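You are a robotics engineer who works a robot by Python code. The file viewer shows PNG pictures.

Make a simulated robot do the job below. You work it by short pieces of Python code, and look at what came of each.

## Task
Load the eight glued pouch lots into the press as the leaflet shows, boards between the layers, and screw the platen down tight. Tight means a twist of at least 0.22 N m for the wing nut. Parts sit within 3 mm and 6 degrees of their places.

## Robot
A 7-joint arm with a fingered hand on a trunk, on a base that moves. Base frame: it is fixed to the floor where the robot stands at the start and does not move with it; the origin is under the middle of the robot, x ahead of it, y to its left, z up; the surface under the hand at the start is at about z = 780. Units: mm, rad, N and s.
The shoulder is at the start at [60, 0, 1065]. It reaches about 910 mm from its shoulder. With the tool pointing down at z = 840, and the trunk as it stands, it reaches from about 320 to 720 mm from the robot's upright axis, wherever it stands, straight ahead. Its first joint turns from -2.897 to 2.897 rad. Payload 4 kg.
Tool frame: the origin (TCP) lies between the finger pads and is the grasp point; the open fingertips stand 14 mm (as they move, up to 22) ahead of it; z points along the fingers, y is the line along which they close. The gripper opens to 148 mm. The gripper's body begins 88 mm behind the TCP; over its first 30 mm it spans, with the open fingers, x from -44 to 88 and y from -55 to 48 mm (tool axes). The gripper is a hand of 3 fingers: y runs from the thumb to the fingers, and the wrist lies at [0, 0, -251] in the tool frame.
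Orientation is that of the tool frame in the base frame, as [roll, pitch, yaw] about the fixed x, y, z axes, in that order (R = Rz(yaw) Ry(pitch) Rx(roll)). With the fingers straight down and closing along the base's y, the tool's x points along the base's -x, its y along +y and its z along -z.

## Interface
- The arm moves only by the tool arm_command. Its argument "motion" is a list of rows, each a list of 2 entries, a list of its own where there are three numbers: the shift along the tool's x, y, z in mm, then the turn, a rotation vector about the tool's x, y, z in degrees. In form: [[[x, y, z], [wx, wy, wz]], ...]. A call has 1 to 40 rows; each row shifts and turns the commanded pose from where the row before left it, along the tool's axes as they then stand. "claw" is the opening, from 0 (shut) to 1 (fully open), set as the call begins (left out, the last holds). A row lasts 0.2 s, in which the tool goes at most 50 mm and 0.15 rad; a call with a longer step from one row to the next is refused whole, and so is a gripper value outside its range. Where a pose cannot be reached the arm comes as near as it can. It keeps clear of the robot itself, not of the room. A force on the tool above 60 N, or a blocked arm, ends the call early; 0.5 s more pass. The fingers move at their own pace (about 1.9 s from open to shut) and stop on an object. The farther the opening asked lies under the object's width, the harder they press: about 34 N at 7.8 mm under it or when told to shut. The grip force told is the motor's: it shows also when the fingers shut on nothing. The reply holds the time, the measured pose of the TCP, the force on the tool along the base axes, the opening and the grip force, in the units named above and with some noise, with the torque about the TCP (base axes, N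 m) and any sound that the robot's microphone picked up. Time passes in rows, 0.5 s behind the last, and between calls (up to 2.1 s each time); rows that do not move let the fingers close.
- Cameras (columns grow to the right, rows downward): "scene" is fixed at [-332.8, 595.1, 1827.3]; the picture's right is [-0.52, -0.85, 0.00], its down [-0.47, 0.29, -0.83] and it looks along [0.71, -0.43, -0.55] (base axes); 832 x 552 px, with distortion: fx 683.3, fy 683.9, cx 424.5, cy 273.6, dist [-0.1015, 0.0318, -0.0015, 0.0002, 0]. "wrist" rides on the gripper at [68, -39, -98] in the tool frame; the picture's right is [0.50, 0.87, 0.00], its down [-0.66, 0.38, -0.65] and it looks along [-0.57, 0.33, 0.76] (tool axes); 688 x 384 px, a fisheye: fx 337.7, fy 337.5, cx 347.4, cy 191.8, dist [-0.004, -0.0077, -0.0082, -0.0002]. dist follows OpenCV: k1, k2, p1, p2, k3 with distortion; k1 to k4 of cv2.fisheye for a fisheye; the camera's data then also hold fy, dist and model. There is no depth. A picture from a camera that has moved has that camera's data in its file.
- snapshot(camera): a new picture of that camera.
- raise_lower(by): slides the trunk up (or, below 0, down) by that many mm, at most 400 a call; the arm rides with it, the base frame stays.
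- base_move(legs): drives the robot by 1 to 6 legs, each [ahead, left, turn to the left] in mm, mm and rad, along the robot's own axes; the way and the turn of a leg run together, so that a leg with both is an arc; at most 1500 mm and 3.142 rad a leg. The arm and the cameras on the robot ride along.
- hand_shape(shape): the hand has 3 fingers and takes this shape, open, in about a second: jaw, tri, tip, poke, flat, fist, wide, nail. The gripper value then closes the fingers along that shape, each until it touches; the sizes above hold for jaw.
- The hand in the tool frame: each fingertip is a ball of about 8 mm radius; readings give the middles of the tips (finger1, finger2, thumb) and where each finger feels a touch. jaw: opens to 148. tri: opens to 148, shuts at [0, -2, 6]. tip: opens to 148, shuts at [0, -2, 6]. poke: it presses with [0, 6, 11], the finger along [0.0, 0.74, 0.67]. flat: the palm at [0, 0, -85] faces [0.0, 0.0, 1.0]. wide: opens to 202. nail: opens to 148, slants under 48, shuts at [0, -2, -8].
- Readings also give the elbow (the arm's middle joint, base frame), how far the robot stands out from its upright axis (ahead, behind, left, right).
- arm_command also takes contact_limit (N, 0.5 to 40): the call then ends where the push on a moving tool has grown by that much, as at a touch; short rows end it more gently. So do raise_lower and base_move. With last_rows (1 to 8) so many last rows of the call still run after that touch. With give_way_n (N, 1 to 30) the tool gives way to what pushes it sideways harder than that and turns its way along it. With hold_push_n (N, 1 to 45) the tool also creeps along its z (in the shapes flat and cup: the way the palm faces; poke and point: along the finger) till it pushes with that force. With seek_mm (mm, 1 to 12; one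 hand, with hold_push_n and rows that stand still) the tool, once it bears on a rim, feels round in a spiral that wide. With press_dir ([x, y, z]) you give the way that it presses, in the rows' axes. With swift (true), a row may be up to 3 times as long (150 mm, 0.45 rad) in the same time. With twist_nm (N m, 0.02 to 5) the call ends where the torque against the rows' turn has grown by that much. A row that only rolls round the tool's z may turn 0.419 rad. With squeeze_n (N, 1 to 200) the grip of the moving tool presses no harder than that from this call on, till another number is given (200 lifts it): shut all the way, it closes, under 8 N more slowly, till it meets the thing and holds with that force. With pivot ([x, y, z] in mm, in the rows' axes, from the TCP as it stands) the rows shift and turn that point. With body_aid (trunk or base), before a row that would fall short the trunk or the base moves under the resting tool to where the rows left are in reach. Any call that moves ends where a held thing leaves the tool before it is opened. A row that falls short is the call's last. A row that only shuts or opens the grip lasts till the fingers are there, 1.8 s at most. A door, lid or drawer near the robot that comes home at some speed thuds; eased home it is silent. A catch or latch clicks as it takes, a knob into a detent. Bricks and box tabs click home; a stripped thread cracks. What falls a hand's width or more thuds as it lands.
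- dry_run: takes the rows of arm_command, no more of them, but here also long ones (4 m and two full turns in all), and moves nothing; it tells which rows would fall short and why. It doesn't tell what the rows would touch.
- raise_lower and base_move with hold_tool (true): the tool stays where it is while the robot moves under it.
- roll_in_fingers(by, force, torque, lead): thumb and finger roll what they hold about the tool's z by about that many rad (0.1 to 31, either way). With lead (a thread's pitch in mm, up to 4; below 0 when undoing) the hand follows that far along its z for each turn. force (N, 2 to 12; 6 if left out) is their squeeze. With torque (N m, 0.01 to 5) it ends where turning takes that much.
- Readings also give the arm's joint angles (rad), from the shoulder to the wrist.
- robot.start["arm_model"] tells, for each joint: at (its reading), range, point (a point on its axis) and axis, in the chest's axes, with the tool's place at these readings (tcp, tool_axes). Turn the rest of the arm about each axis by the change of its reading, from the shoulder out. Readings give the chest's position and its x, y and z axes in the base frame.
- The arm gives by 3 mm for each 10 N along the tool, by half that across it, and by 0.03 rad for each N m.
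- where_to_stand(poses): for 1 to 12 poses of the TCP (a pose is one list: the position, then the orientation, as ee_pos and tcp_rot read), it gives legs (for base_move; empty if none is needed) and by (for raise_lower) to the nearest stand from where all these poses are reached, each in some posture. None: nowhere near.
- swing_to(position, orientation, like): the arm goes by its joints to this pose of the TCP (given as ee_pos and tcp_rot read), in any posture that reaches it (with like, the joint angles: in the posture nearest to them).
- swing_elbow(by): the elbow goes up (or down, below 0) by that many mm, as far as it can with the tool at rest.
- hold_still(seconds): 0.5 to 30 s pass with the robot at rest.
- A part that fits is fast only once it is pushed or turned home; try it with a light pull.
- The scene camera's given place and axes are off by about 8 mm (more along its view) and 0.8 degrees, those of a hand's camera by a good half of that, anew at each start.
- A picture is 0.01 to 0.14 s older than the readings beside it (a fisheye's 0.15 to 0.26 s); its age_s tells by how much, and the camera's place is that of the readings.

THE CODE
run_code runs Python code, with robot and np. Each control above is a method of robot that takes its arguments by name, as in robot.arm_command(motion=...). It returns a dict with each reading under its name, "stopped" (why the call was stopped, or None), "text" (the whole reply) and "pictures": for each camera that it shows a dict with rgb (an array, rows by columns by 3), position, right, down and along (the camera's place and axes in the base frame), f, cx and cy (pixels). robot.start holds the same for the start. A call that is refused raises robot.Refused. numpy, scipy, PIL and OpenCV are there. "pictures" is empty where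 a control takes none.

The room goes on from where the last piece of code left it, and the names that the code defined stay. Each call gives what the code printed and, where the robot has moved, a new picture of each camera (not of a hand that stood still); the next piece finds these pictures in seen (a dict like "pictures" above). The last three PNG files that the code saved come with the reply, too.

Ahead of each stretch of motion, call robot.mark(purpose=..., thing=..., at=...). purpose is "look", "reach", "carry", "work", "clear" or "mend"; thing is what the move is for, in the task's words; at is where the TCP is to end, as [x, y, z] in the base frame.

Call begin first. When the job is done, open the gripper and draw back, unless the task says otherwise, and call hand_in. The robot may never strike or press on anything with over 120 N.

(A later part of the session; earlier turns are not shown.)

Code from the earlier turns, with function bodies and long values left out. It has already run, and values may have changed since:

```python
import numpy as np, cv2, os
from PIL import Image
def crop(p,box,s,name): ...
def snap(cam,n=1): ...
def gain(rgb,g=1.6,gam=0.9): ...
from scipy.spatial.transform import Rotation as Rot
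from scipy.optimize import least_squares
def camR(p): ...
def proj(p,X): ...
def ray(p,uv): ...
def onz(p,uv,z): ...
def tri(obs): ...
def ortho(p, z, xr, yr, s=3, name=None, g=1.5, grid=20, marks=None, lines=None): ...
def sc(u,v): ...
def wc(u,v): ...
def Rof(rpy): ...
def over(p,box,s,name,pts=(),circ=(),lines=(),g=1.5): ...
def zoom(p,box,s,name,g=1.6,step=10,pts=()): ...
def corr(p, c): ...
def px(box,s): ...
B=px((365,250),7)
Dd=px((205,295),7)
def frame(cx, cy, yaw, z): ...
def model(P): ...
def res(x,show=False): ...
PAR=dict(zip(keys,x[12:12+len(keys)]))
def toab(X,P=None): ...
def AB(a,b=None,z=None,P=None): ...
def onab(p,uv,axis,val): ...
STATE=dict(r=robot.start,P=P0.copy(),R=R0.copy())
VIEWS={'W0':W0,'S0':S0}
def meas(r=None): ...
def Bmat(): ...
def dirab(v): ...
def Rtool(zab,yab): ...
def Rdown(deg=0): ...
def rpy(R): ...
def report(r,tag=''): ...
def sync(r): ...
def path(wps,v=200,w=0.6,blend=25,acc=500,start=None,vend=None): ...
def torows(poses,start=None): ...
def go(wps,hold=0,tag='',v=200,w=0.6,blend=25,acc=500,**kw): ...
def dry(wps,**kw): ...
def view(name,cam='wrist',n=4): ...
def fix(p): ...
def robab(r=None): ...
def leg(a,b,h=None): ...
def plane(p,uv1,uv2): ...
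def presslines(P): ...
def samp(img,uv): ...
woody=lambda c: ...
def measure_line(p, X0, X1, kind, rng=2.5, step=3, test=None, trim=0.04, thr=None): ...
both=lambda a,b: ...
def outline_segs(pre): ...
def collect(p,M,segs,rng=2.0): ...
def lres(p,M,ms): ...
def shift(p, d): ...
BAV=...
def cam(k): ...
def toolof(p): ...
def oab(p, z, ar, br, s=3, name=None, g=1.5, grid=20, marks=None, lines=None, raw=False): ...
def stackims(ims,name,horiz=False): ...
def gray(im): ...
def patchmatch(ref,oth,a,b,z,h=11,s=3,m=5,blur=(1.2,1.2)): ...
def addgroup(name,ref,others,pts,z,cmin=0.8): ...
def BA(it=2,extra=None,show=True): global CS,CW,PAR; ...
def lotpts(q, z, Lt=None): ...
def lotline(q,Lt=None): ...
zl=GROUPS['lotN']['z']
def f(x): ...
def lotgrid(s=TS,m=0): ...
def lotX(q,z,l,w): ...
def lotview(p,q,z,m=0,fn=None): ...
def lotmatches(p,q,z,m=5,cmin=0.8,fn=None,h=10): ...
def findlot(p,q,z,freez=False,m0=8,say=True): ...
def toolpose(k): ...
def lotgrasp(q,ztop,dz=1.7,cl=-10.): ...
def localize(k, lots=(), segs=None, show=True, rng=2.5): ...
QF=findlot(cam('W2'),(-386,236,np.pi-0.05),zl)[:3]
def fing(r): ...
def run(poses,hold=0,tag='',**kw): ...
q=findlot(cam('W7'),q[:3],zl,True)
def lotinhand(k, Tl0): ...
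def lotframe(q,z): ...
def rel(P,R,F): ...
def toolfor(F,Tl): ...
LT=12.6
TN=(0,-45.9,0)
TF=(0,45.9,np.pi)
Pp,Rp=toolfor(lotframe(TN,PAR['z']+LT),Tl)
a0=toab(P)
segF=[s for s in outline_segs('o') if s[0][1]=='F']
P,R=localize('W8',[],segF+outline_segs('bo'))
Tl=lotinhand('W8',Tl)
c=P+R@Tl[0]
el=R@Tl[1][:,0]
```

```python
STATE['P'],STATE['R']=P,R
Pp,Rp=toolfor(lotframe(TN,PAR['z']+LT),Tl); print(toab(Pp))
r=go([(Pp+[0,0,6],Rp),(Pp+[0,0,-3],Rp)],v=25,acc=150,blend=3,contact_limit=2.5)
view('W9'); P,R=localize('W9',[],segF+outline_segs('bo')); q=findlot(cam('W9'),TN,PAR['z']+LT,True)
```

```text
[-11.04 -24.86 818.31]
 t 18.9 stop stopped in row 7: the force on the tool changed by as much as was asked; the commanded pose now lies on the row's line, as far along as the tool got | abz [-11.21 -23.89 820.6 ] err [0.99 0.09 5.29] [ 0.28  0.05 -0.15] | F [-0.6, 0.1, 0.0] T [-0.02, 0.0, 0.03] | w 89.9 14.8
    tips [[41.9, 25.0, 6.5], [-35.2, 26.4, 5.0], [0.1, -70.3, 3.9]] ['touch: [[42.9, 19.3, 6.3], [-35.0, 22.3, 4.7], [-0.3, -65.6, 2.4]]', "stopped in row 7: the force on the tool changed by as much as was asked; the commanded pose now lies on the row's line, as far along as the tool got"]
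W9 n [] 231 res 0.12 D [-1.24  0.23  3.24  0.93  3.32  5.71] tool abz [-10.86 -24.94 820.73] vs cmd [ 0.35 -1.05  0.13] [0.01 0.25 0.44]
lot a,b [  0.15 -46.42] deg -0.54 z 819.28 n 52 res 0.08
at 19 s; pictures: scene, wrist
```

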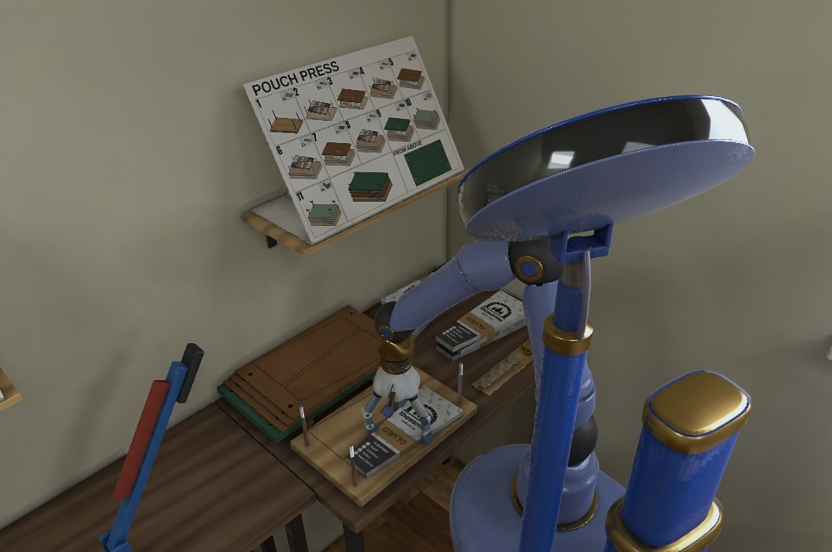

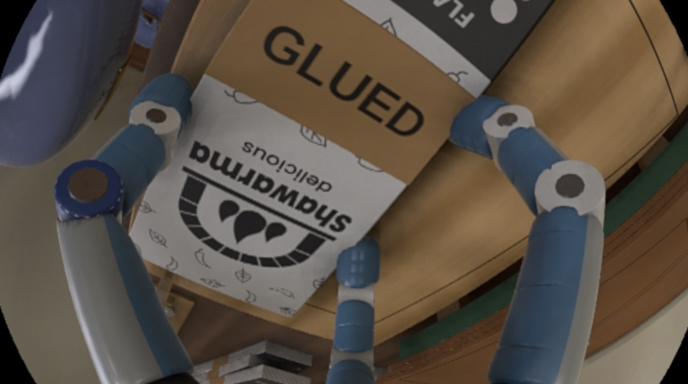

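```python
AM=robot.start['arm_model']; Aq=np.array(AM['at']); Apt=np.array(AM['point']); Aax=np.array(AM['axis']); Aax/=np.linalg.norm(Aax,axis=1,keepdims=True); Arng=np.array(AM['range'])
Atcp=np.array(AM['tcp']); AR=np.array(AM['tool_axes']).T
def FK(q,chest):
    # chest: (position, heading)
    R=Rot.from_euler('z',chest[1]).as_matrix(); t=np.array(chest[0],float); pts=[]; ax=[]
    for i in range(7):
        pts.append(R@Apt[i]+t); ax.append(R@Aax[i])
        Ri=Rot.from_rotvec(Aax[i]*(q[i]-Aq[i])).as_matrix(); t=t+R@(Apt[i]-Ri@Apt[i]); R=R@Ri
    return R@Atcp+t,R@AR,np.array(pts),np.array(ax)
def IK(P,R,q,chest,it=60,null=None):
    q=np.array(q,float)
    for _ in range(it):
        p,r,pts,ax=FK(q,chest); e=np.r_[P-p,250*Rot.from_matrix(R@r.T).as_rotvec()]
        if np.linalg.norm(e)<0.2: break
        J=np.vstack([np.cross(ax,p-pts).T,250*ax.T]); dq=J.T@np.linalg.solve(J@J.T+25*np.eye(6),e); dq*=min(1,0.2/np.abs(dq).max())
        q=np.clip(q+dq,Arng[:,0]+0.02,Arng[:,1]-0.02)
    return q,np.linalg.norm(e)
def chestnow(r=None):
    r=r or STATE['r']; a=r['chest axes'][0]; return np.array(r['chest position']),np.arctan2(a[1],a[0])
def chestat(a,b,z=None,h=None):
    c=chestnow(); return AB(a,b,c[0][2] if z is None else z),c[1] if h is None else h+PAR['yaw']
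def boxd(X,lo,hi): return np.linalg.norm(np.maximum(0,np.maximum(np.array(lo)-X,X-np.array(hi))),axis=-1)
def segd(X,A_,B_):
    A_,B_=np.array(A_,float),np.array(B_,float); t=np.clip((X-A_)@(B_-A_)/((B_-A_)@(B_-A_)),0,1); return np.linalg.norm(X-A_-t[:,None]*(B_-A_),axis=1)
OBS={'shelf':lambda X:boxd(X,(-415,130,1158),(56,330,1500)),'wall':lambda X:324-X[:,1],'rwall':lambda X:X[:,0]+546,
 'table':lambda X:np.minimum(boxd(X,(-546,-127,700),(197,330,786)),boxd(X,(197,-18,700),(1200,330,786))),
 'lever':lambda X:np.minimum(segd(X,(525,58,885),(345,57,1150))-18,segd(X,(375,55,1085),(325,52,1175))-18),'sealer':lambda X:boxd(X,(505,15,780),(900,105,900)),
 'studs':lambda X:np.min([segd(X,(i*146.7,j*69.8,800),(i*146.7,j*69.8,910)) for i in(-1,1) for j in(-1,1)],0)-4}
def bodyspheres(q,chest):
    p,R,pts,ax=FK(q,chest); t=np.linspace(0,1,12)[:,None]
    X=[pts[1]+t*(pts[3]-pts[1]),pts[3]+t*(pts[5]-pts[3]),p+np.array([[0,0,-251],[0,0,-215],[0,0,-180],[0,0,-150],[0,0,-115],[73,-42,-103]])@R.T]
    rad=np.r_[np.full(12,52),np.linspace(50,33,12),[38,37,33,35,48,17]]
    return toab(np.concatenate(X)),rad
def simulate(poses,q=None,chest=None,show=True):
    q=np.array(STATE['r']['joint angles']) if q is None else q; chest=chest or chestnow(); best={k:(1e9,0) for k in OBS}; emax=0; lim=9
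    for i,(P,R) in enumerate(poses):
        q,e=IK(P,R,q,chest); emax=max(emax,e); X,rad=bodyspheres(q,chest); lim=min(lim,np.minimum(q-Arng[:,0],Arng[:,1]-q).min())
        for k,f in OBS.items():
            d=(f(X)-rad); 
            if d.min()<best[k][0]: best[k]=(round(float(d.min())),i,int(d.argmin()))
    if show: print('ik err',round(emax,1),'limit gap',round(lim,2),{k:v for k,v in best.items() if v[0]<60},'q',q,'elbow',toab(FK(q,chest)[2][3]).round())
    return q
p_,R_,pts_,_=FK(STATE['r']['joint angles'],chestnow()); print(p_,STATE['r']['ee_pos'],pts_[3],STATE['r']['elbow'])
Pg,Rg=lotgrasp(QF,836.2,dz=2.0); print(toab(Pg))
for a,b in((-80,-403),(-160,-390),(-160,-370),(-200,-380)):
    ch=chestat(a,b); q0_,_=IK(*meas(),STATE['r']['joint angles'],ch)
    print(a,b,end=' '); simulate(path([(meas()[0]+[0,0,115],None),(AB(-230,10,940),None),(AB(-350,70,858),Rg),(Pg+[0,0,18],Rg),(Pg,Rg)]),q0_,ch)
```

```text
[528.24 143.59 821.19] [528.4, 144.2, 820.6] [ 315.49    7.09 1280.22] [316.2, 7.1, 1280.0]
[-373.59  249.68  838.2 ]
-80 -403 ik err 9.0 limit gap 0.14 {'shelf': (6, 16, 20), 'wall': (32, 19, 28)} q [ 0.16  1.28 -0.12  0.18  0.12  1.69 -0.39] elbow [-238.  -44. 1014.]
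-160 -390 ik err 0.2 limit gap 0.39 {'shelf': (-3, 17, 19), 'wall': (26, 19, 28)} q [ 0.02  0.93 -0.09  0.87  0.08  1.35 -0.3 ] elbow [-262.  -54. 1124.]
-160 -370 ik err 0.1 limit gap 0.33 {'shelf': (-10, 17, 19), 'wall': (26, 19, 28)} q [ 0.    0.85 -0.14  1.02  0.11  1.28 -0.33] elbow [-255.  -48. 1147.]
-200 -380 ik err 0.1 limit gap 0.43 {'shelf': (-10, 17, 19), 'wall': (26, 19, 28)} q [-0.04  0.83 -0.08  1.04  0.06  1.27 -0.24] elbow [-281.  -56. 1151.]
at 19 s; pictures: none, as the robot has not moved
```

```python
for a,b,z in((-160,-380,900),(-160,-370,870),(-140,-370,870),(-160,-360,850),(-120,-360,860)):
    ch=chestat(a,b,z); q0_,_=IK(*meas(),STATE['r']['joint angles'],ch)
    print(a,b,z,end=' '); simulate(path([(meas()[0]+[0,0,115],None),(AB(-230,10,935),None),(AB(-350,60,857),Rg),(Pg+[0,0,17],Rg),(Pg,Rg)]),q0_,ch); print('    ',q0_)
```

```text
-160 -380 900 ik err 0.2 limit gap 0.44 {'shelf': (7, 16, 21), 'wall': (26, 19, 28)} q [ 0.01  0.87 -0.14  0.83  0.11  1.45 -0.32] elbow [-257.  -54. 1091.]
     [-0.44  0.06  0.35  2.15 -0.03  0.92  0.46]
-160 -370 870 ik err 0.2 limit gap 0.47 {'shelf': (10, 16, 21), 'wall': (26, 19, 28)} q [ 0.    0.82 -0.17  0.82  0.12  1.51 -0.33] elbow [-254.  -53. 1073.]
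     [-0.43 -0.01  0.36  2.12 -0.    1.02  0.44]
-140 -370 870 ik err 0.2 limit gap 0.43 {'shelf': (12, 16, 21), 'wall': (26, 19, 28)} q [ 0.03  0.86 -0.18  0.75  0.14  1.54 -0.36] elbow [-245.  -48. 1063.]
     [-0.39 -0.04  0.34  2.15  0.01  1.01  0.37]
-160 -360 850 ik err 0.2 limit gap 0.44 {'shelf': (13, 16, 21), 'wall': (26, 19, 28)} q [-0.01  0.78 -0.19  0.84  0.13  1.53 -0.34] elbow [-251.  -51. 1064.]
     [-0.43 -0.06  0.37  2.11  0.02  1.08  0.43]
-120 -360 860 ik err 0.2 limit gap 0.4 {'shelf': (13, 15, 24), 'wall': (26, 19, 28), 'studs': (55, 18, 7)} q [ 0.06  0.86 -0.22  0.73  0.16  1.57 -0.41] elbow [-232.  -42. 1054.]
     [-0.36 -0.11  0.32  2.19  0.03  1.04  0.3 ]
at 19 s; pictures: none, as the robot has not moved
```

```python
STATE['P'],STATE['R']=P,R
robot.mark(purpose='clear',thing='first pouch lot',at=(P+[0,0,115]).tolist())
run([],hold=1,claw=0.98)
r=go([(P+[0,0,30],None)],v=150); view('W10'); view('S10','scene',6)
P1,R1=localize('W10',[],segF+outline_segs('bo')); findlot(cam('W10'),TN,817,True); findlot(cam('S10'),TN,817.2)
```

```text
t 20.6 stop None | abz [-11.11 -23.86 820.4 ] err [ 1.1   0.05 -0.33] [-0.01 -0.25 -0.44] | F [0.1, -0.4, 0.1] T [0.01, 0.04, -0.01] | w 145.2 0.0
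    tips [[69.3, 40.6, 6.3], [-70.3, 41.4, 6.2], [0.3, -80.7, 5.3]] ['mean force: [-0.08, 0.14, 0.06]']
 t 21.6 stop None | abz [-11.55 -24.92 850.7 ] err [ 0.2  -0.65 -0.03] [-0.03 -0.38 -0.27] | F [-1.2, 0.1, 0.7] T [0.0, -0.02, 0.01] | w 144.9 0.1
    tips [[69.3, 40.6, 6.3], [-70.3, 41.4, 6.2], [0.3, -80.7, 5.3]] []
W10 n [] 358 res 0.07 D [ 1.01  0.27 -1.42 -0.96 -1.23  3.02] tool abz [-11.34 -24.6  848.07] vs cmd [-0.47  0.34 -2.66] [-0.05 -0.34 -0.22]
lot a,b [  0.03 -46.12] deg -0.31 z 818.57 n 52 res 0.04
lot a,b [ -0.62 -45.39] deg -0.44 z 817.2 n 50 res 0.06
at 22 s; pictures: scene, wrist
```

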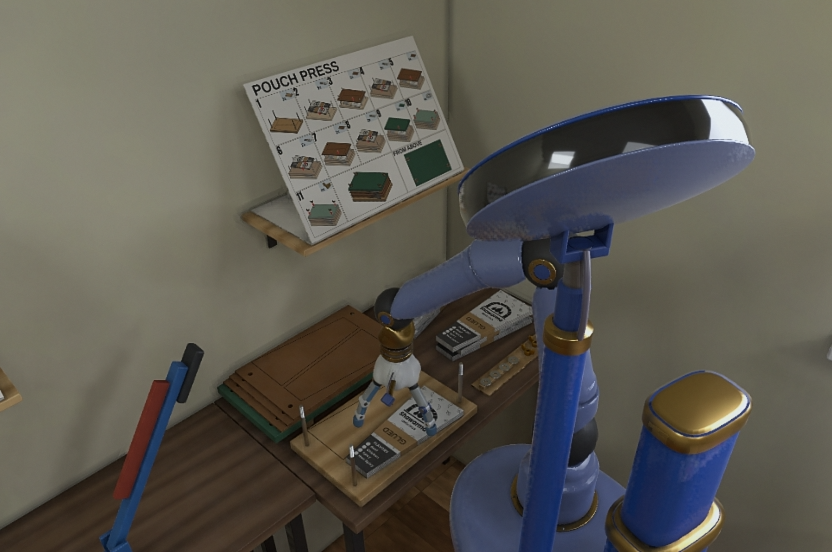

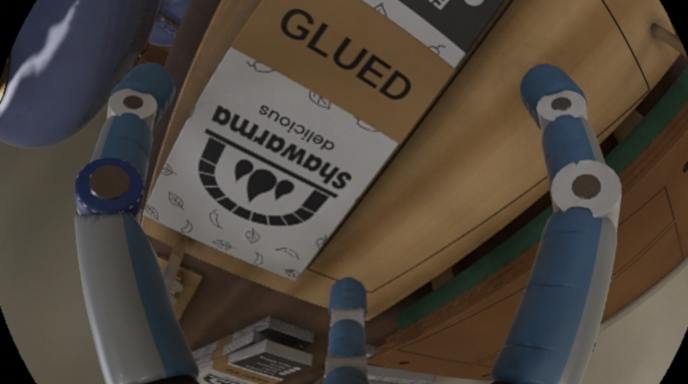

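```python
LT=14.0
Pg,Rg=lotgrasp(QF,836.2,dz=1.2)
robot.mark(purpose='reach',thing='second pouch lot (far stack)',at=Pg.tolist())
r=go([(AB(-25,-20,937),Rdown(3))],v=200)
def basemove(a,b,h=None,**kw):
    o=STATE['r']['robot x, y, heading']; r=robot.base_move(legs=[leg(a,b,h)],**kw); report(r,'base'); sync(r); print('   robot',robab(),r['stands out']); return r
def trunk(by,**kw):
    P,R=STATE['P'],STATE['R']; r=robot.raise_lower(by=by,**kw); STATE['r']=r; STATE['P']=P+[0,0,0 if kw.get('hold_tool') else by]; report(r,'trunk')
    if r['stopped']: sync(r)
    return r
r=basemove(-140,-370)
r=go([(AB(-340,45,937),Rg)],v=250)
r=trunk(-80); view('W11')
print(r['joint angles'],toab(r['elbow']),r['chest position'])
P,R=localize('W11',[(QF,836.2)]); QN2=findlot(cam('W11'),(-375,60,0.05),822.2,True,m0=12)
simulate(path([(Pg+[0,0,18],Rg),(Pg,Rg)]))
```

```text
t 22.9 stop None | abz [-25.34 -18.57 937.3 ] err [1.47 0.05 0.3 ] [-0.1  -0.07 -0.3 ] | F [0.3, 0.1, 0.4] T [-0.02, -0.01, -0.02] | w 144.9 0.0
    tips [[69.3, 40.6, 6.3], [-70.3, 41.4, 6.2], [0.3, -80.7, 5.3]] []
base t 24.2 stop None | abz [-87.32  11.9  935.  ] err [ 47.37 -51.55  -2.  ] [-0.1  -0.07 -0.3 ] | F [0.4, 0.5, -0.4] T [0.02, 0.0, 0.0] | w 144.9 0.0
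   robot (array([-141.15, -370.11]), np.float64(-0.270083248975702)) [427.0, 348.0, 321.0, 310.0]
 t 26.2 stop None | abz [-341.19   44.76  936.7 ] err [ 0.08 -1.21 -0.3 ] [0.16 0.07 0.05] | F [-0.3, 1.0, 0.5] T [-0.01, 0.01, -0.01] | w 144.9 0.1
    tips [[69.3, 40.6, 6.3], [-70.3, 41.4, 6.2], [0.3, -80.7, 5.3]] []
trunk t 27.7 stop None | abz [-340.7    43.75  858.2 ] err [-1.02 -1.01  1.2 ] [ 0.07 -0.08  0.05] | F [0.2, 0.1, -0.3] T [0.02, 0.02, 0.0] | w 144.9 0.0
[0.093, 0.155, -0.122, 1.806, 0.023, 1.182, -0.431] [-195.65 -233.19 1200.8 ] [231.2, -76.2, 870.8]
W11 n [28] 0 res 0.09 D [-0.15  0.58  0.7  -1.27 -0.74  0.97] tool abz [-340.26   44.7   857.95] vs cmd [-0.26 -0.3   0.95] [ 0.07 -0.02  0.15]
lot a,b [-378.46   61.2 ] deg 5.36 z 822.5 n 67 res 0.1
ik err 0.2 limit gap 0.45 {'shelf': (11, 4, 20), 'wall': (26, 7, 28)} q [ 0.06  0.84 -0.08  0.78  0.06  1.52 -0.33] elbow [-252.  -52. 1068.]
at 28 s; pictures: scene, wrist
```

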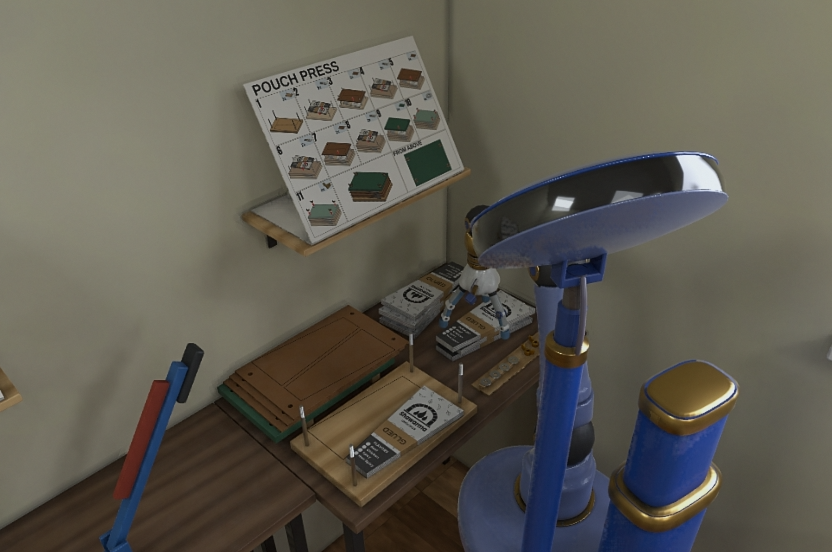

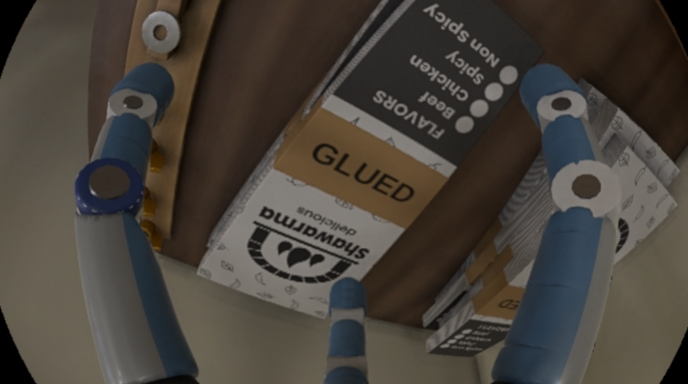

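```python
Zs=px((230,185),10); s0=cam('S0')
for bw in(318,324,328):
    p=onab(s0,Zs(110,330),1,bw); p2=onab(s0,Zs(752,716),2,p[2]); print(p,p2,onab(s0,Zs(750,655),1,p2[1]))
print(onab(s0,Dd(62,752),2,780),onab(s0,B(570,92),2,780),onab(s0,B(1200,395),2,780))
STATE['P']=P
r=go([(AB(-352,90,854),Rg),(Pg+[0,0,16.5],Rg)],v=150,hold=1); view('W12'); print(r['joint angles'],toab(r['elbow']))
P,R=localize('W12',[(QF,836.2)])
```

```text
[  60.88  318.   1180.98] [  63.45  115.87 1180.98] [  62.32  115.87 1192.97]
[  57.51  324.   1177.34] [  60.09  120.71 1177.34] [  58.95  120.71 1189.4 ]
[  55.26  328.   1174.92] [  57.85  123.94 1174.92] [  56.71  123.94 1187.02]
[198.23 330.84 780.  ] [-553.68  331.61  780.  ] [-557.96   27.85  780.  ]
 t 29.9 stop None | abz [-375.26  251.04  853.2 ] err [ 1.76 -1.25 -0.7 ] [0.04 0.1  0.05] | F [-0.4, 0.3, 0.5] T [-0.01, 0.02, 0.01] | w 144.9 0.0
    tips [[69.3, 40.6, 6.3], [-70.3, 41.4, 6.2], [0.3, -80.7, 5.3]] []
[0.07, 0.869, -0.082, 0.682, 0.065, 1.593, -0.33] [-256.95  -48.13 1058.  ]
W12 n [] 0 res 0.0 D [0. 0. 0. 0. 0. 0.] tool abz [-374.1   250.7   851.17] vs cmd [-0.51  1.02 -2.73] [0.15 0.19 0.13]
at 30 s; pictures: scene, wrist
```

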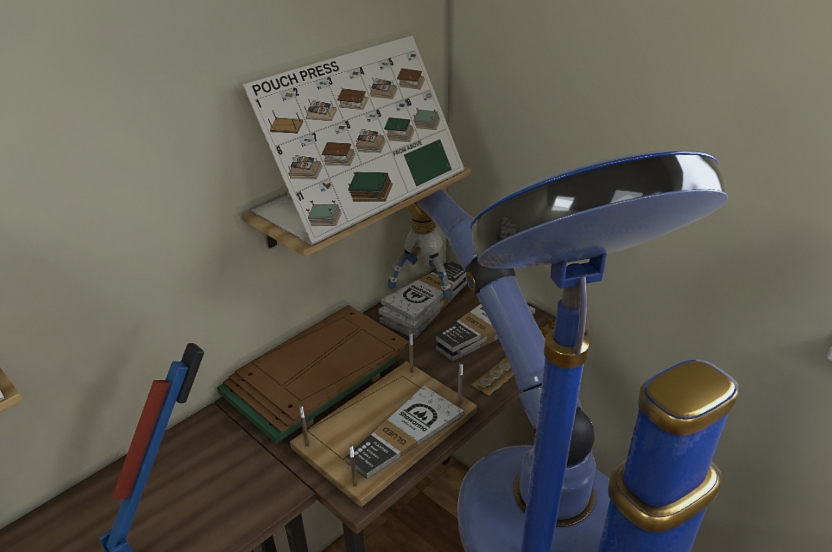

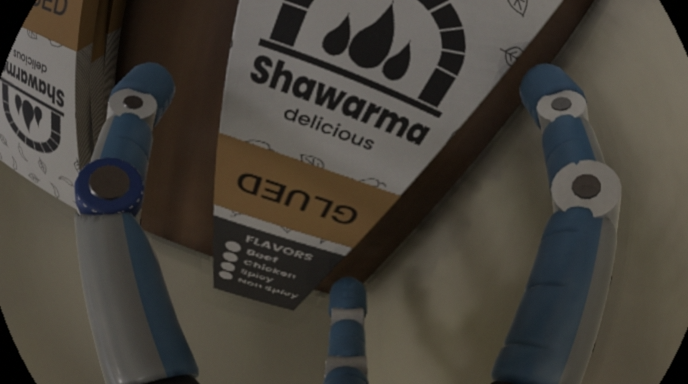

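```python
OBS['shelf']=lambda X:boxd(X,(-415,120,1172),(60,335,1500)); OBS['wall']=lambda X:329-X[:,1]; OBS['rwall']=lambda X:X[:,0]+552
OBS['table']=lambda X:np.minimum(boxd(X,(-555,-127,700),(197,335,780)),boxd(X,(197,-18,700),(1200,335,780)))
print(QF)
over(cam('W12'),(0,0,688,384),2.2,'a.png',g=2,lines=[[lotpts(QF,836.2)[k] for k in('W-','W+','N+','N-','W-')]])
Image.fromarray(gain(lotview(cam('W12'),QF,836.2)[0],2)).resize((1500,696)).save('b.png')
```

```text
[-384.33  233.74    3.1 ]
at 30 s; pictures: a.png, b.png
```

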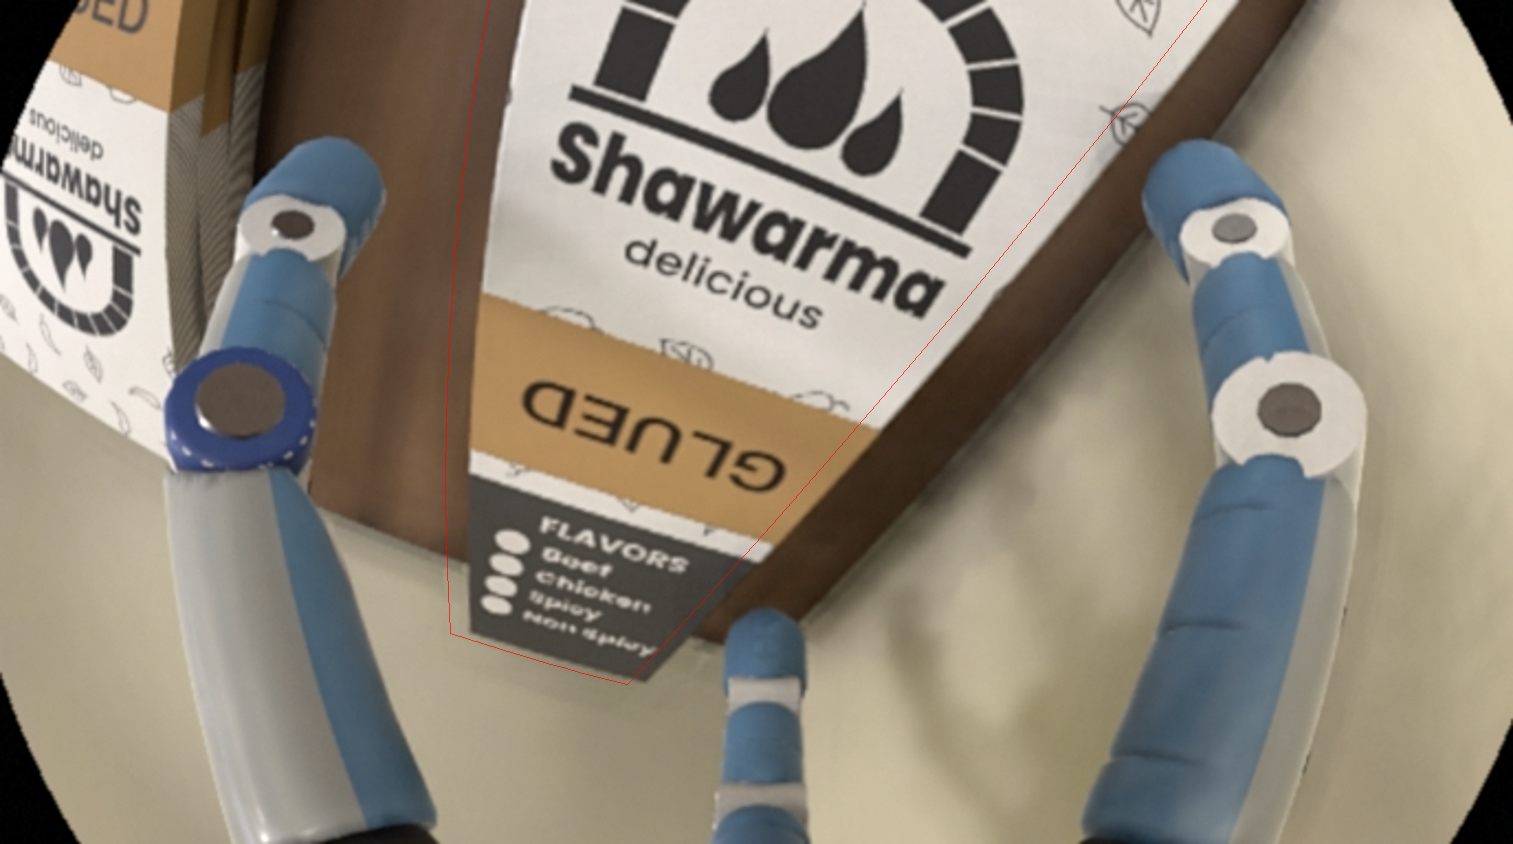

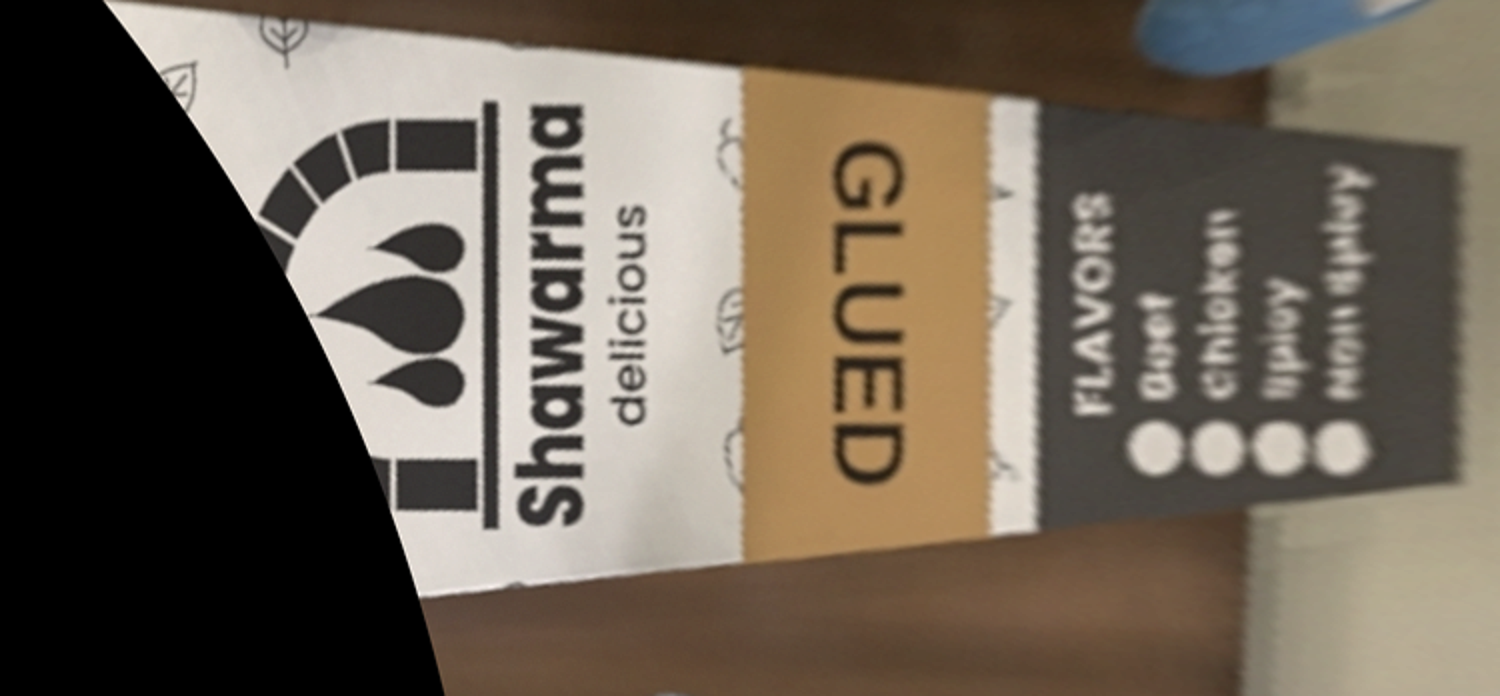

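```python
view('S12','scene',6); findlot(cam('S12'),QF,836.2); findlot(cam('W12'),QF,836.2,True); findlot(cam('W12'),QN2[:3],822.2,True)
print(VIEWS['W12']['age_s'])
```

```text
lot a,b [-383.92  234.06] deg 177.28 z 836.2 n 50 res 0.07
lot a,b [-383.6   239.42] deg 177.48 z 834.75 n 46 res 0.09
lot a,b [-377.25   66.82] deg 5.26 z 820.71 n 35 res 0.05
0.204
at 30 s; pictures: none, as the robot has not moved
```

```python
Pg,Rg=lotgrasp(QF,836.2,dz=1.2)
r=go([(Pg,Rg)],v=25,acc=150,contact_limit=4)
if not r['stopped']:
    r=run([],hold=9,claw=0.0,squeeze_n=18)
    view('W13'); P,R=localize('W13',[(QN2[:3],822.3)]); q=findlot(cam('W13'),QF,836.2,True)
```

```text
t 31.1 stop None | abz [-374.24  249.98  836.7 ] err [ 0.46 -0.55 -0.7 ] [0.05 0.05 0.05] | F [0.1, -0.2, 0.0] T [-0.02, -0.01, 0.0] | w 144.9 0.0
    tips [[69.3, 40.6, 6.3], [-70.3, 41.4, 6.2], [0.3, -80.7, 5.3]] []
 t 34.6 stop None | abz [-374.23  250.29  836.6 ] err [ 0.76 -0.45 -0.8 ] [ 0.19 -0.05  0.17] | F [0.9, -0.3, -0.1] T [0.01, -0.05, 0.02] | w 91.5 17.6
    tips [[40.1, 28.2, 5.7], [-40.1, 27.2, 5.6], [-0.2, -68.5, 5.1]] ['mean force: [0.29, 0.23, 0.04]', 'touch: [[40.6, 22.9, 5.3], [-40.7, 21.6, 7.0], [1.2, -63.4, 2.3]]']
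W13 n [21] 0 res 0.06 D [-1.79 -0.48  0.11 -0.07  0.05 -1.11] tool abz [-375.38  248.58  835.65] vs cmd [-1.79 -1.1  -1.75] [ 0.17 -0.12  0.08]
lot a,b [-385.43  229.59] deg 178.45 z 836.09 n 45 res 0.11
at 35 s; pictures: scene, wrist
```

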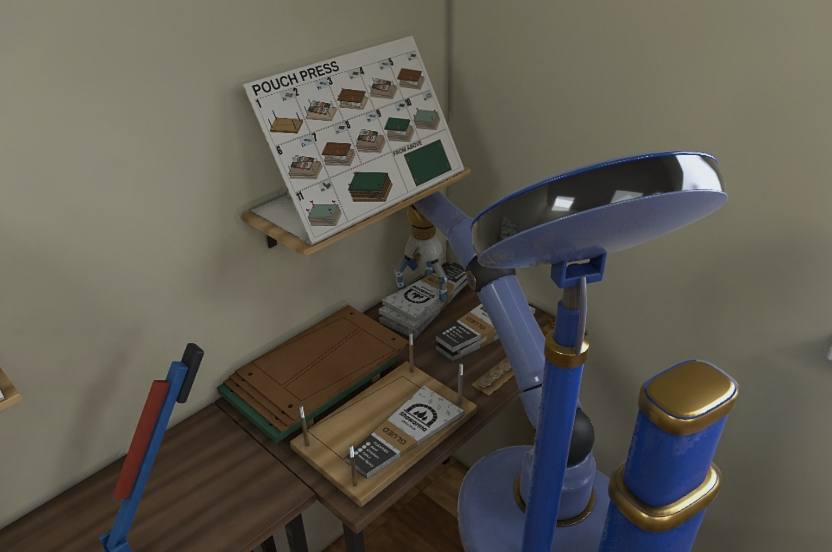

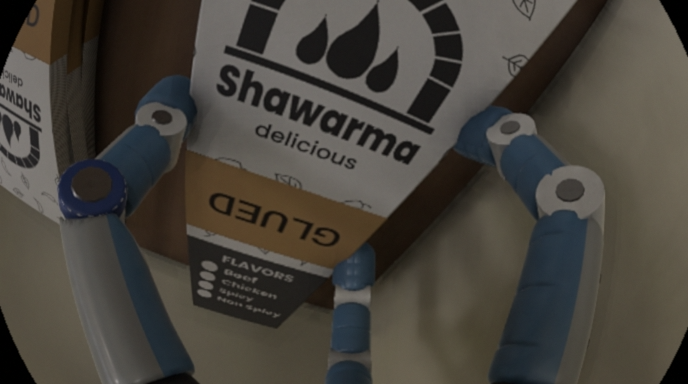

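```python
Tl=lotinhand('W13',rel(P,R,lotframe(q[:3],q[3])))
def tiltedframe(q,zbase,deg,side=+1):
    # lot frame turned about its far (side=+1) or near (-1) bottom edge, so that the other edge is raised
    c,Rl=lotframe(q,zbase+LT); sg=side*(1 if np.cos(q[2])>0 else -1)
    e0=lotX(q,zbase,np.array(-122.5),np.array(sg*54.85)); e1=lotX(q,zbase,np.array(122.5),np.array(sg*28.4)); ax=(e1-e0)/np.linalg.norm(e1-e0)
    Q=Rot.from_rotvec(ax*np.radians(deg)).as_matrix()
    if (Q@(c-e0))[2]<(c-e0)[2]: Q=Q.T
    return e0+Q@(c-e0),Q@Rl
Pp,Rp=toolfor(tiltedframe(TF,PAR['z'],9.0),Tl); Pq,Rq=toolfor(lotframe(TF,PAR['z']+LT),Tl); print(toab(Pp),toab(Pq))
P=STATE['P']; R=STATE['R']; a0=toab(P)
wp=[(P+[0,0,13],R),(AB(a0[0],75,852),R),(AB(-345,25,940),Rq),(AB(-230,20,948),Rq),(AB(-20,25,948),Rq),(AB(toab(Pp)[0],55,885),Rq),(Pp+[0,0,24],Rp)]
ps=path(wp,v=200,blend=22); print(len(ps)); simulate(ps)
def lotclear(ps,Tl):
    l=np.linspace(-122.5,122.5,25); E=np.concatenate([np.c_[l,s*(41.6-0.108*l),np.full(25,14.)] for s in(-1,0,1)]); n=np.sign(Tl[1][2,2])
    out=[]
    for P,R in ps:
        X=toab(P+(Tl[0]+(E*[1,1,n])@Tl[1].T)@R.T); out.append(OBS['studs'](X).min())
    return np.round(out)
print(lotclear(ps,Tl))
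```

```text
in hand [-11.13 -18.35  -0.6 ] l [-0.9962, 0.087, -0.0001] w [-0.087, -0.9962, -0.0095] n 45 res 0.07
[  9.23  67.55 821.43] [  9.49  65.15 817.96]
21
ik err 0.1 limit gap 0.47 {'shelf': (27, 2, 20), 'wall': (34, 0, 28), 'studs': (59, 20, 29)} q [-0.34  0.32  0.39  1.66 -0.04  1.31  0.55] elbow [-137. -175. 1180.]
[149. 133. 117. 112. 111. 109.  97.  85.  63.  30.  24.  27.  29.  32.  34.  37.  31.  17.  20.  20.  21.]
at 35 s; pictures: none, as the robot has not moved
```

```python
robot.mark(purpose='carry',thing='second pouch lot to the far outline',at=Pp.tolist())
r=run(ps,hold=3); view('W14'); view('S14','scene',6)
L1=((0.03,-46.12,np.radians(-0.31)),818.5)
P,R=localize('W14',[L1],outline_segs('bo'))
Tl=lotinhand('W14',Tl); c=P+R@Tl[0]; print(toab(c),toab(tiltedframe(TF,PAR['z'],9.0)[0]))
over(cam('W14'),(0,0,688,384),2.2,'a.png',g=1.6,lines=presslines(PAR)+[[lotpts(*L1)[k] for k in('W-','W+','N+','N-','W-')]])
```

```text
t 39.6 stop None | abz [  9.77  67.11 845.4 ] err [-0.57  0.4  -0.03] [ 0.11  0.02 -0.19] | F [-0.4, -0.5, -1.5] T [0.0, -0.03, 0.0] | w 90.8 17.8
    tips [[39.3, 26.8, 6.0], [-42.2, 24.7, 6.1], [-0.2, -68.5, 5.1]] ['mean force: [0.22, 0.57, -1.41]', 'touch: [[38.6, 23.6, 6.6], [-40.8, 20.1, 5.8], [1.2, -64.7, 1.6]]']
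W14 n [18] 202 res 0.03 D [ 0.18 -0.49 -0.71 -1.63 -0.61  1.1 ] tool abz [  9.58  66.26 845.23] vs cmd [ 0.35 -1.29 -0.2 ] [ 0.   -0.   -0.12]
in hand [-11.4  -19.47  -0.78] l [-0.9973, 0.0729, -0.0005] w [-0.0729, -0.9972, -0.015] n 44 res 0.06
[ -0.07  46.17 848.81] [ -0.29  48.58 824.68]
at 40 s; pictures: scene, wrist, a.png
```

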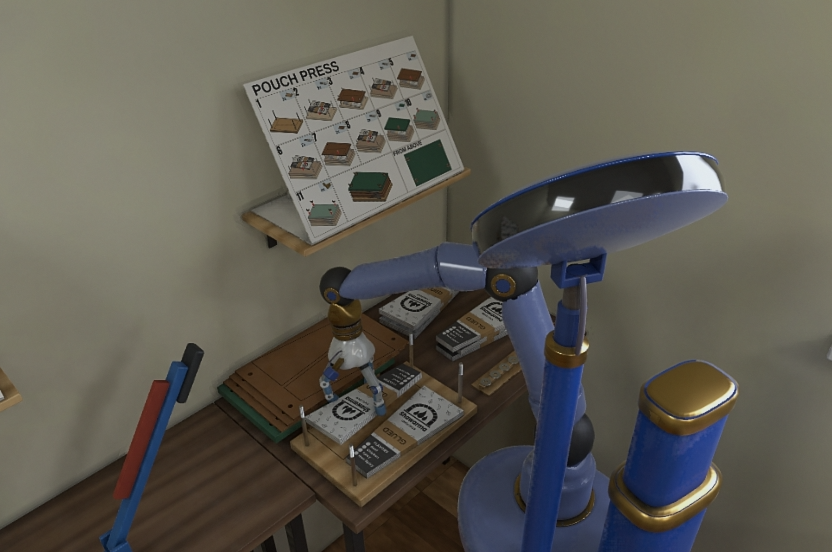

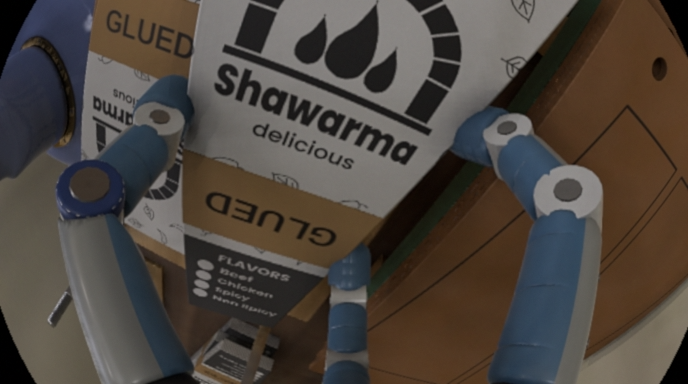

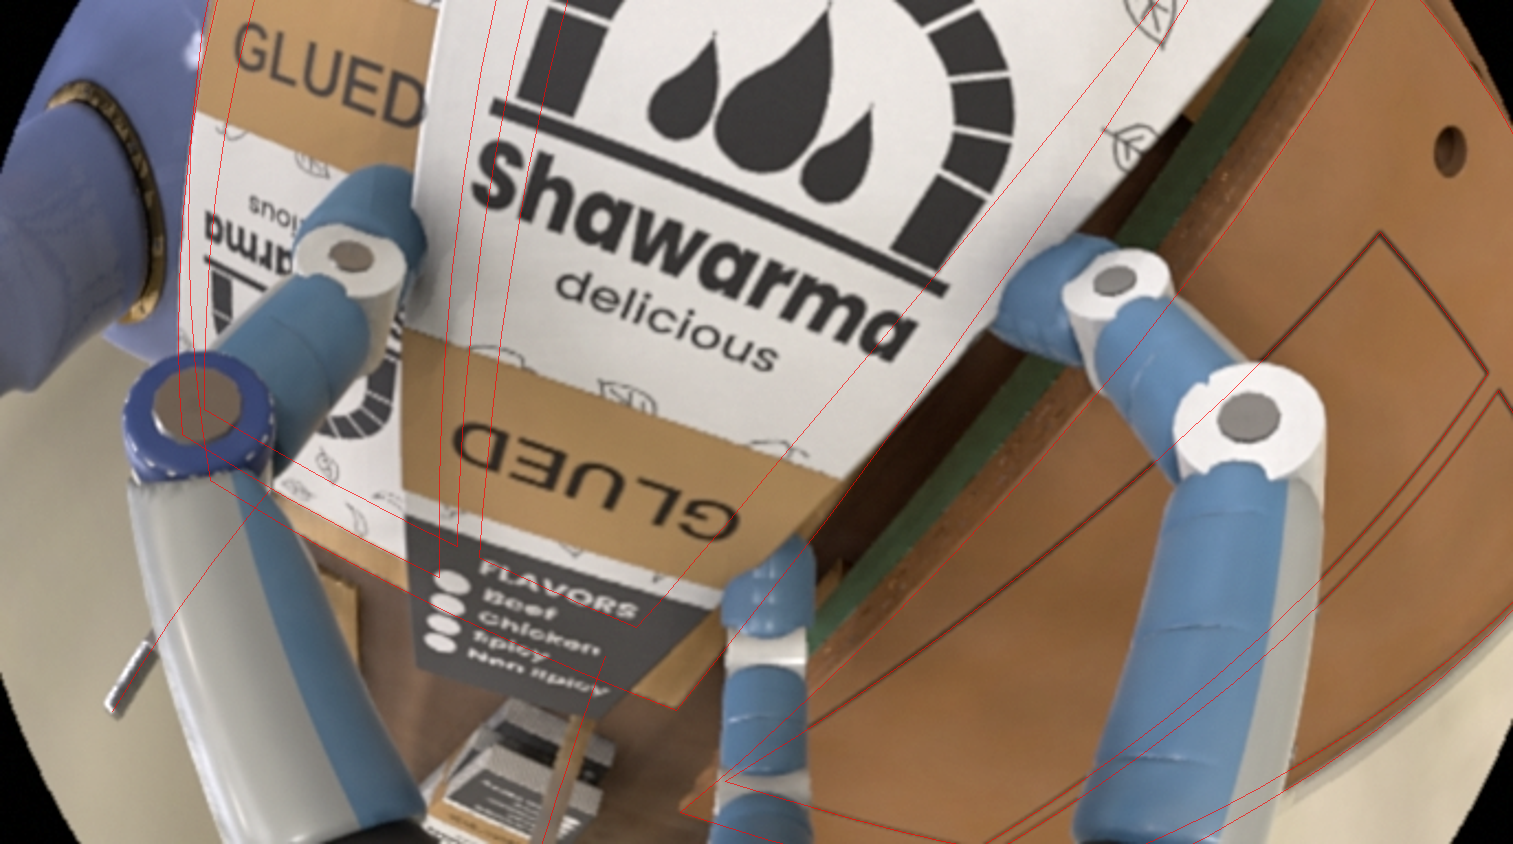

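```python
STATE['P'],STATE['R']=P,R
Pp,Rp=toolfor(tiltedframe((0,46.2,np.pi),PAR['z'],9.0),Tl); print(toab(Pp))
r=go([(Pp+[0,0,10],Rp),(Pp+[0,0,-2],Rp)],v=25,acc=150,blend=3,contact_limit=2.0)
STATE['R']=Rp
view('W15'); P,R=localize('W15',[L1],outline_segs('bo')); Tl=lotinhand('W15',Tl); print(toab(P+R@Tl[0]),toab(tiltedframe(TF,PAR['z'],9.0)[0]))
```

```text
[  9.69  68.84 821.23]
 t 41.4 stop stopped in row 6: the force on the tool changed by as much as was asked; the commanded pose now lies on the row's line, as far along as the tool got | abz [  8.16  70.29 823.5 ] err [ 1.81 -1.08  4.27] [-0.16  0.23  0.05] | F [0.2, -1.4, -0.8] T [-0.04, -0.05, 0.03] | w 90.8 18.1
    tips [[39.3, 26.8, 6.0], [-42.2, 24.7, 6.1], [-0.2, -68.5, 5.1]] ['touch: [[39.2, 22.8, 6.0], [-40.7, 20.8, 7.4], [1.2, -65.5, 1.9]]', "stopped in row 6: the force on the tool changed by as much as was asked; the commanded pose now lies on the row's line, as far along as the tool got"]
W15 n [18] 146 res 0.03 D [-0.31 -0.49  0.37 -2.28 -2.16  2.74] tool abz [  8.62  69.32 823.61] vs cmd [ 0.46 -0.97  0.11] [-0.3   0.1   0.09]
in hand [-11.43 -19.54  -0.81] l [-0.9974, 0.0719, -0.0007] w [-0.0719, -0.9973, -0.0147] n 44 res 0.05
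[ -1.4   49.33 827.2 ] [ -0.29  48.58 824.68]
at 41 s; pictures: scene, wrist
```

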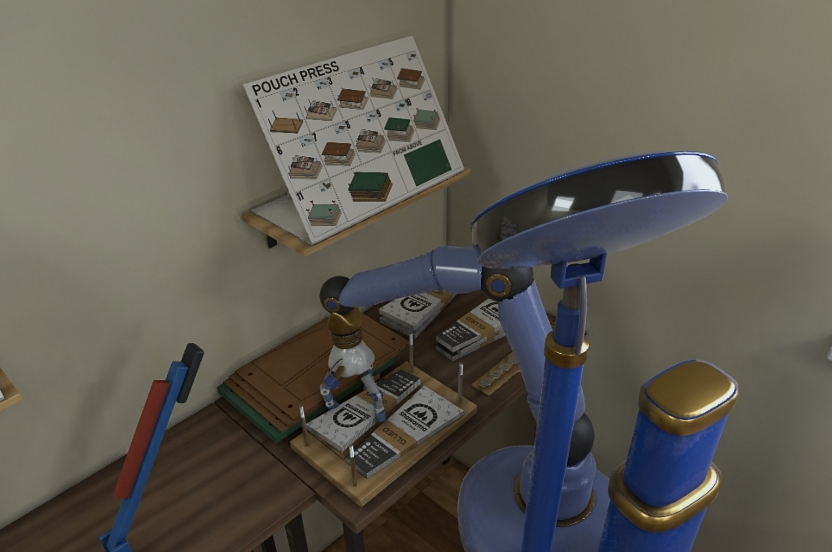

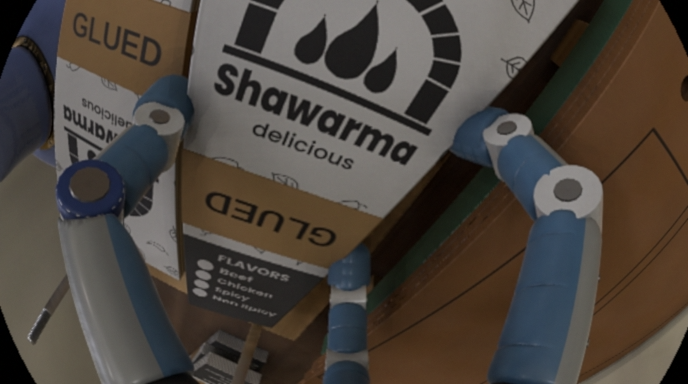

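```python
STATE['P']=P
robot.mark(purpose='clear',thing='second pouch lot',at=(P+[0,0,40]).tolist())
P1=P+dirab((0.9,-0.6,-1.0))
r=run([(P1,Rp)])
r=run([(P1+dirab((0,-1.2,0.2)),Rp),(P1+dirab((0,-2.4,0.4)),Rp)],hold=1,claw=0.905)
r=go([(STATE['P']-Rp[:,2]*22+dirab((0,-1.5,0)),Rp),(AB(15,50,865),Rdown(-5))],v=100,hold=2)
view('W16'); view('S16','scene',6); P,R=localize('W16',[L1],outline_segs('bo')); q=findlot(cam('W16'),TF,818.4,True); findlot(cam('S16'),TF,818.4); findlot(cam('S16'),TN,818.4)
```

```text
t 42.0 stop None | abz [  8.68  69.92 823.2 ] err [ 1.38 -0.49  0.59] [-0.2   0.11 -0.01] | F [-0.3, -0.4, 3.1] T [-0.15, -0.16, -0.01] | w 90.8 17.9
    tips [[39.3, 26.8, 6.0], [-42.2, 24.7, 6.1], [-0.2, -68.5, 5.1]] ['touch: [[39.2, 23.5, 6.1], [-41.0, 22.7, 8.7], [1.6, -64.7, 0.5]]']
 t 43.1 stop None | abz [ 10.17  66.8  824.8 ] err [0.29 0.75 1.79] [-0.14  0.12  0.05] | F [-0.9, 2.0, 3.6] T [-0.15, -0.15, -0.05] | w 115.7 0.1
    tips [[56.7, 33.5, 5.6], [-56.8, 33.3, 5.8], [0.4, -77.7, 4.3]] ['touch: [-, [-58.9, 39.3, 15.2], -]']
 t 44.4 stop None | abz [ 15.07  50.21 865.3 ] err [0.18 0.12 0.3 ] [0.08 0.22 0.08] | F [0.9, 0.0, 0.5] T [0.0, 0.0, 0.01] | w 135.7 0.1
    tips [[64.6, 38.4, 6.1], [-66.1, 37.8, 5.8], [0.8, -75.1, 6.2]] ['mean force: [0.02, -0.17, -0.16]']
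W16 n [27] 256 res 0.05 D [-0.54 -0.93 -1.23 -1.99 -4.37  0.57] tool abz [ 15.01  48.99 864.63] vs cmd [ 0.01 -1.01 -0.37] [-0.05 -0.02  0.1 ]
lot a,b [ 0.44 43.74] deg 180.22 z 817.95 n 38 res 0.06
lot a,b [ 1.02 43.59] deg 180.18 z 818.4 n 57 res 0.05
lot a,b [  0.19 -46.26] deg -0.43 z 818.4 n 66 res 0.05
at 44 s; pictures: scene, wrist
```

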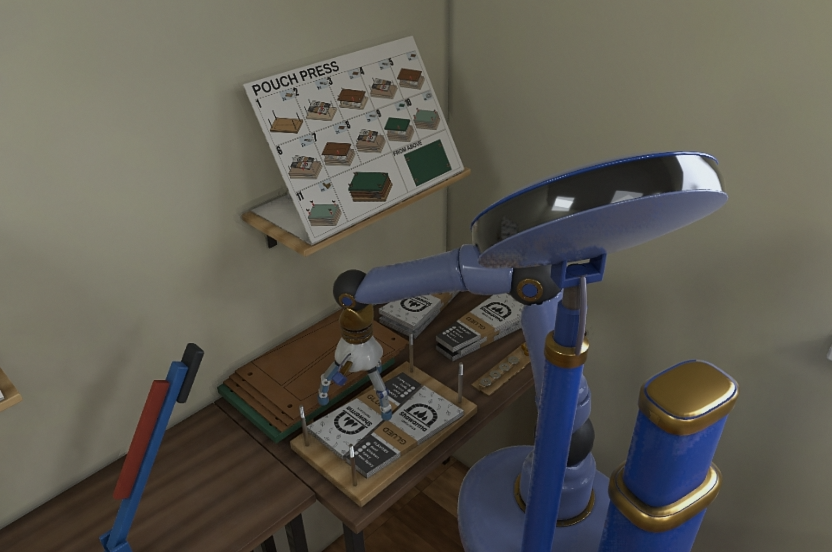

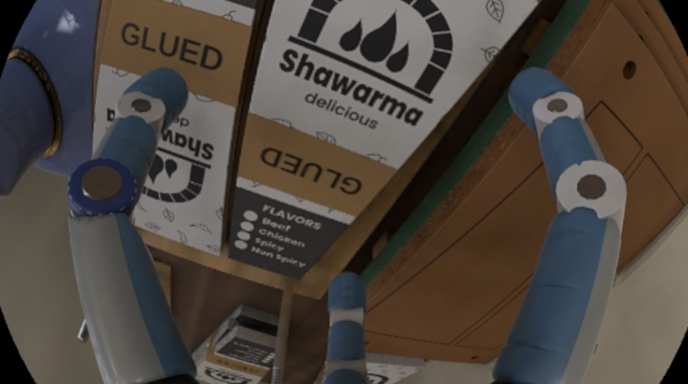

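```python
STATE['P']=P
robot.mark(purpose='mend',thing='second pouch lot, 2 mm toward its outline',at=AB(13,50,832).tolist())
r=go([(AB(13,47,848),Rdown(0))],v=40,claw=0.3,hold=3)
r=go([(AB(13,47,828),Rdown(0))],v=15,acc=100,contact_limit=3); STATE['R']=Rdown(0)
view('W17'); P,R=localize('W17',[L1],outline_segs('bo')); findlot(cam('W17'),(0.5,43.7,np.pi),818.4,True)
```

```text
t 46.1 stop None | abz [ 11.96  49.45 849.5 ] err [ 2.64 -0.35  1.5 ] [0.09 0.3  0.18] | F [0.0, 0.5, 0.4] T [0.01, 0.02, 0.03] | w 50.9 7.1
    tips [[28.3, 15.6, 6.4], [-26.7, 15.9, 5.6], [-0.5, -36.2, 5.6]] ['mean force: [-0.09, 0.04, 0.07]']
 t 48.1 stop stopped in row 7: the force on the tool changed by as much as was asked; the commanded pose now lies on the row's line, as far along as the tool got | abz [ 13.63  49.81 833.6 ] err [2.54 1.35 5.6 ] [0.09 0.3  0.18] | F [-0.3, -0.1, 0.4] T [0.02, -0.02, -0.01] | w 45.0 0.1
    tips [[25.4, 14.9, 5.5], [-26.0, 15.0, 6.7], [0.0, -29.5, 6.3]] ['touch: [[23.5, 17.0, 15.4], -, -]', "stopped in row 7: the force on the tool changed by as much as was asked; the commanded pose now lies on the row's line, as far along as the tool got"]
W17 n [30] 232 res 0.07 D [-0.2  -1.66 -0.24 -1.03 -2.32  1.93] tool abz [ 12.41  48.72 832.71] vs cmd [-1.21 -1.09 -0.89] [-0.09  0.13  0.27]
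lot a,b [ 0.48 43.69] deg 180.26 z 818.01 n 35 res 0.09
at 48 s; pictures: scene, wrist
```

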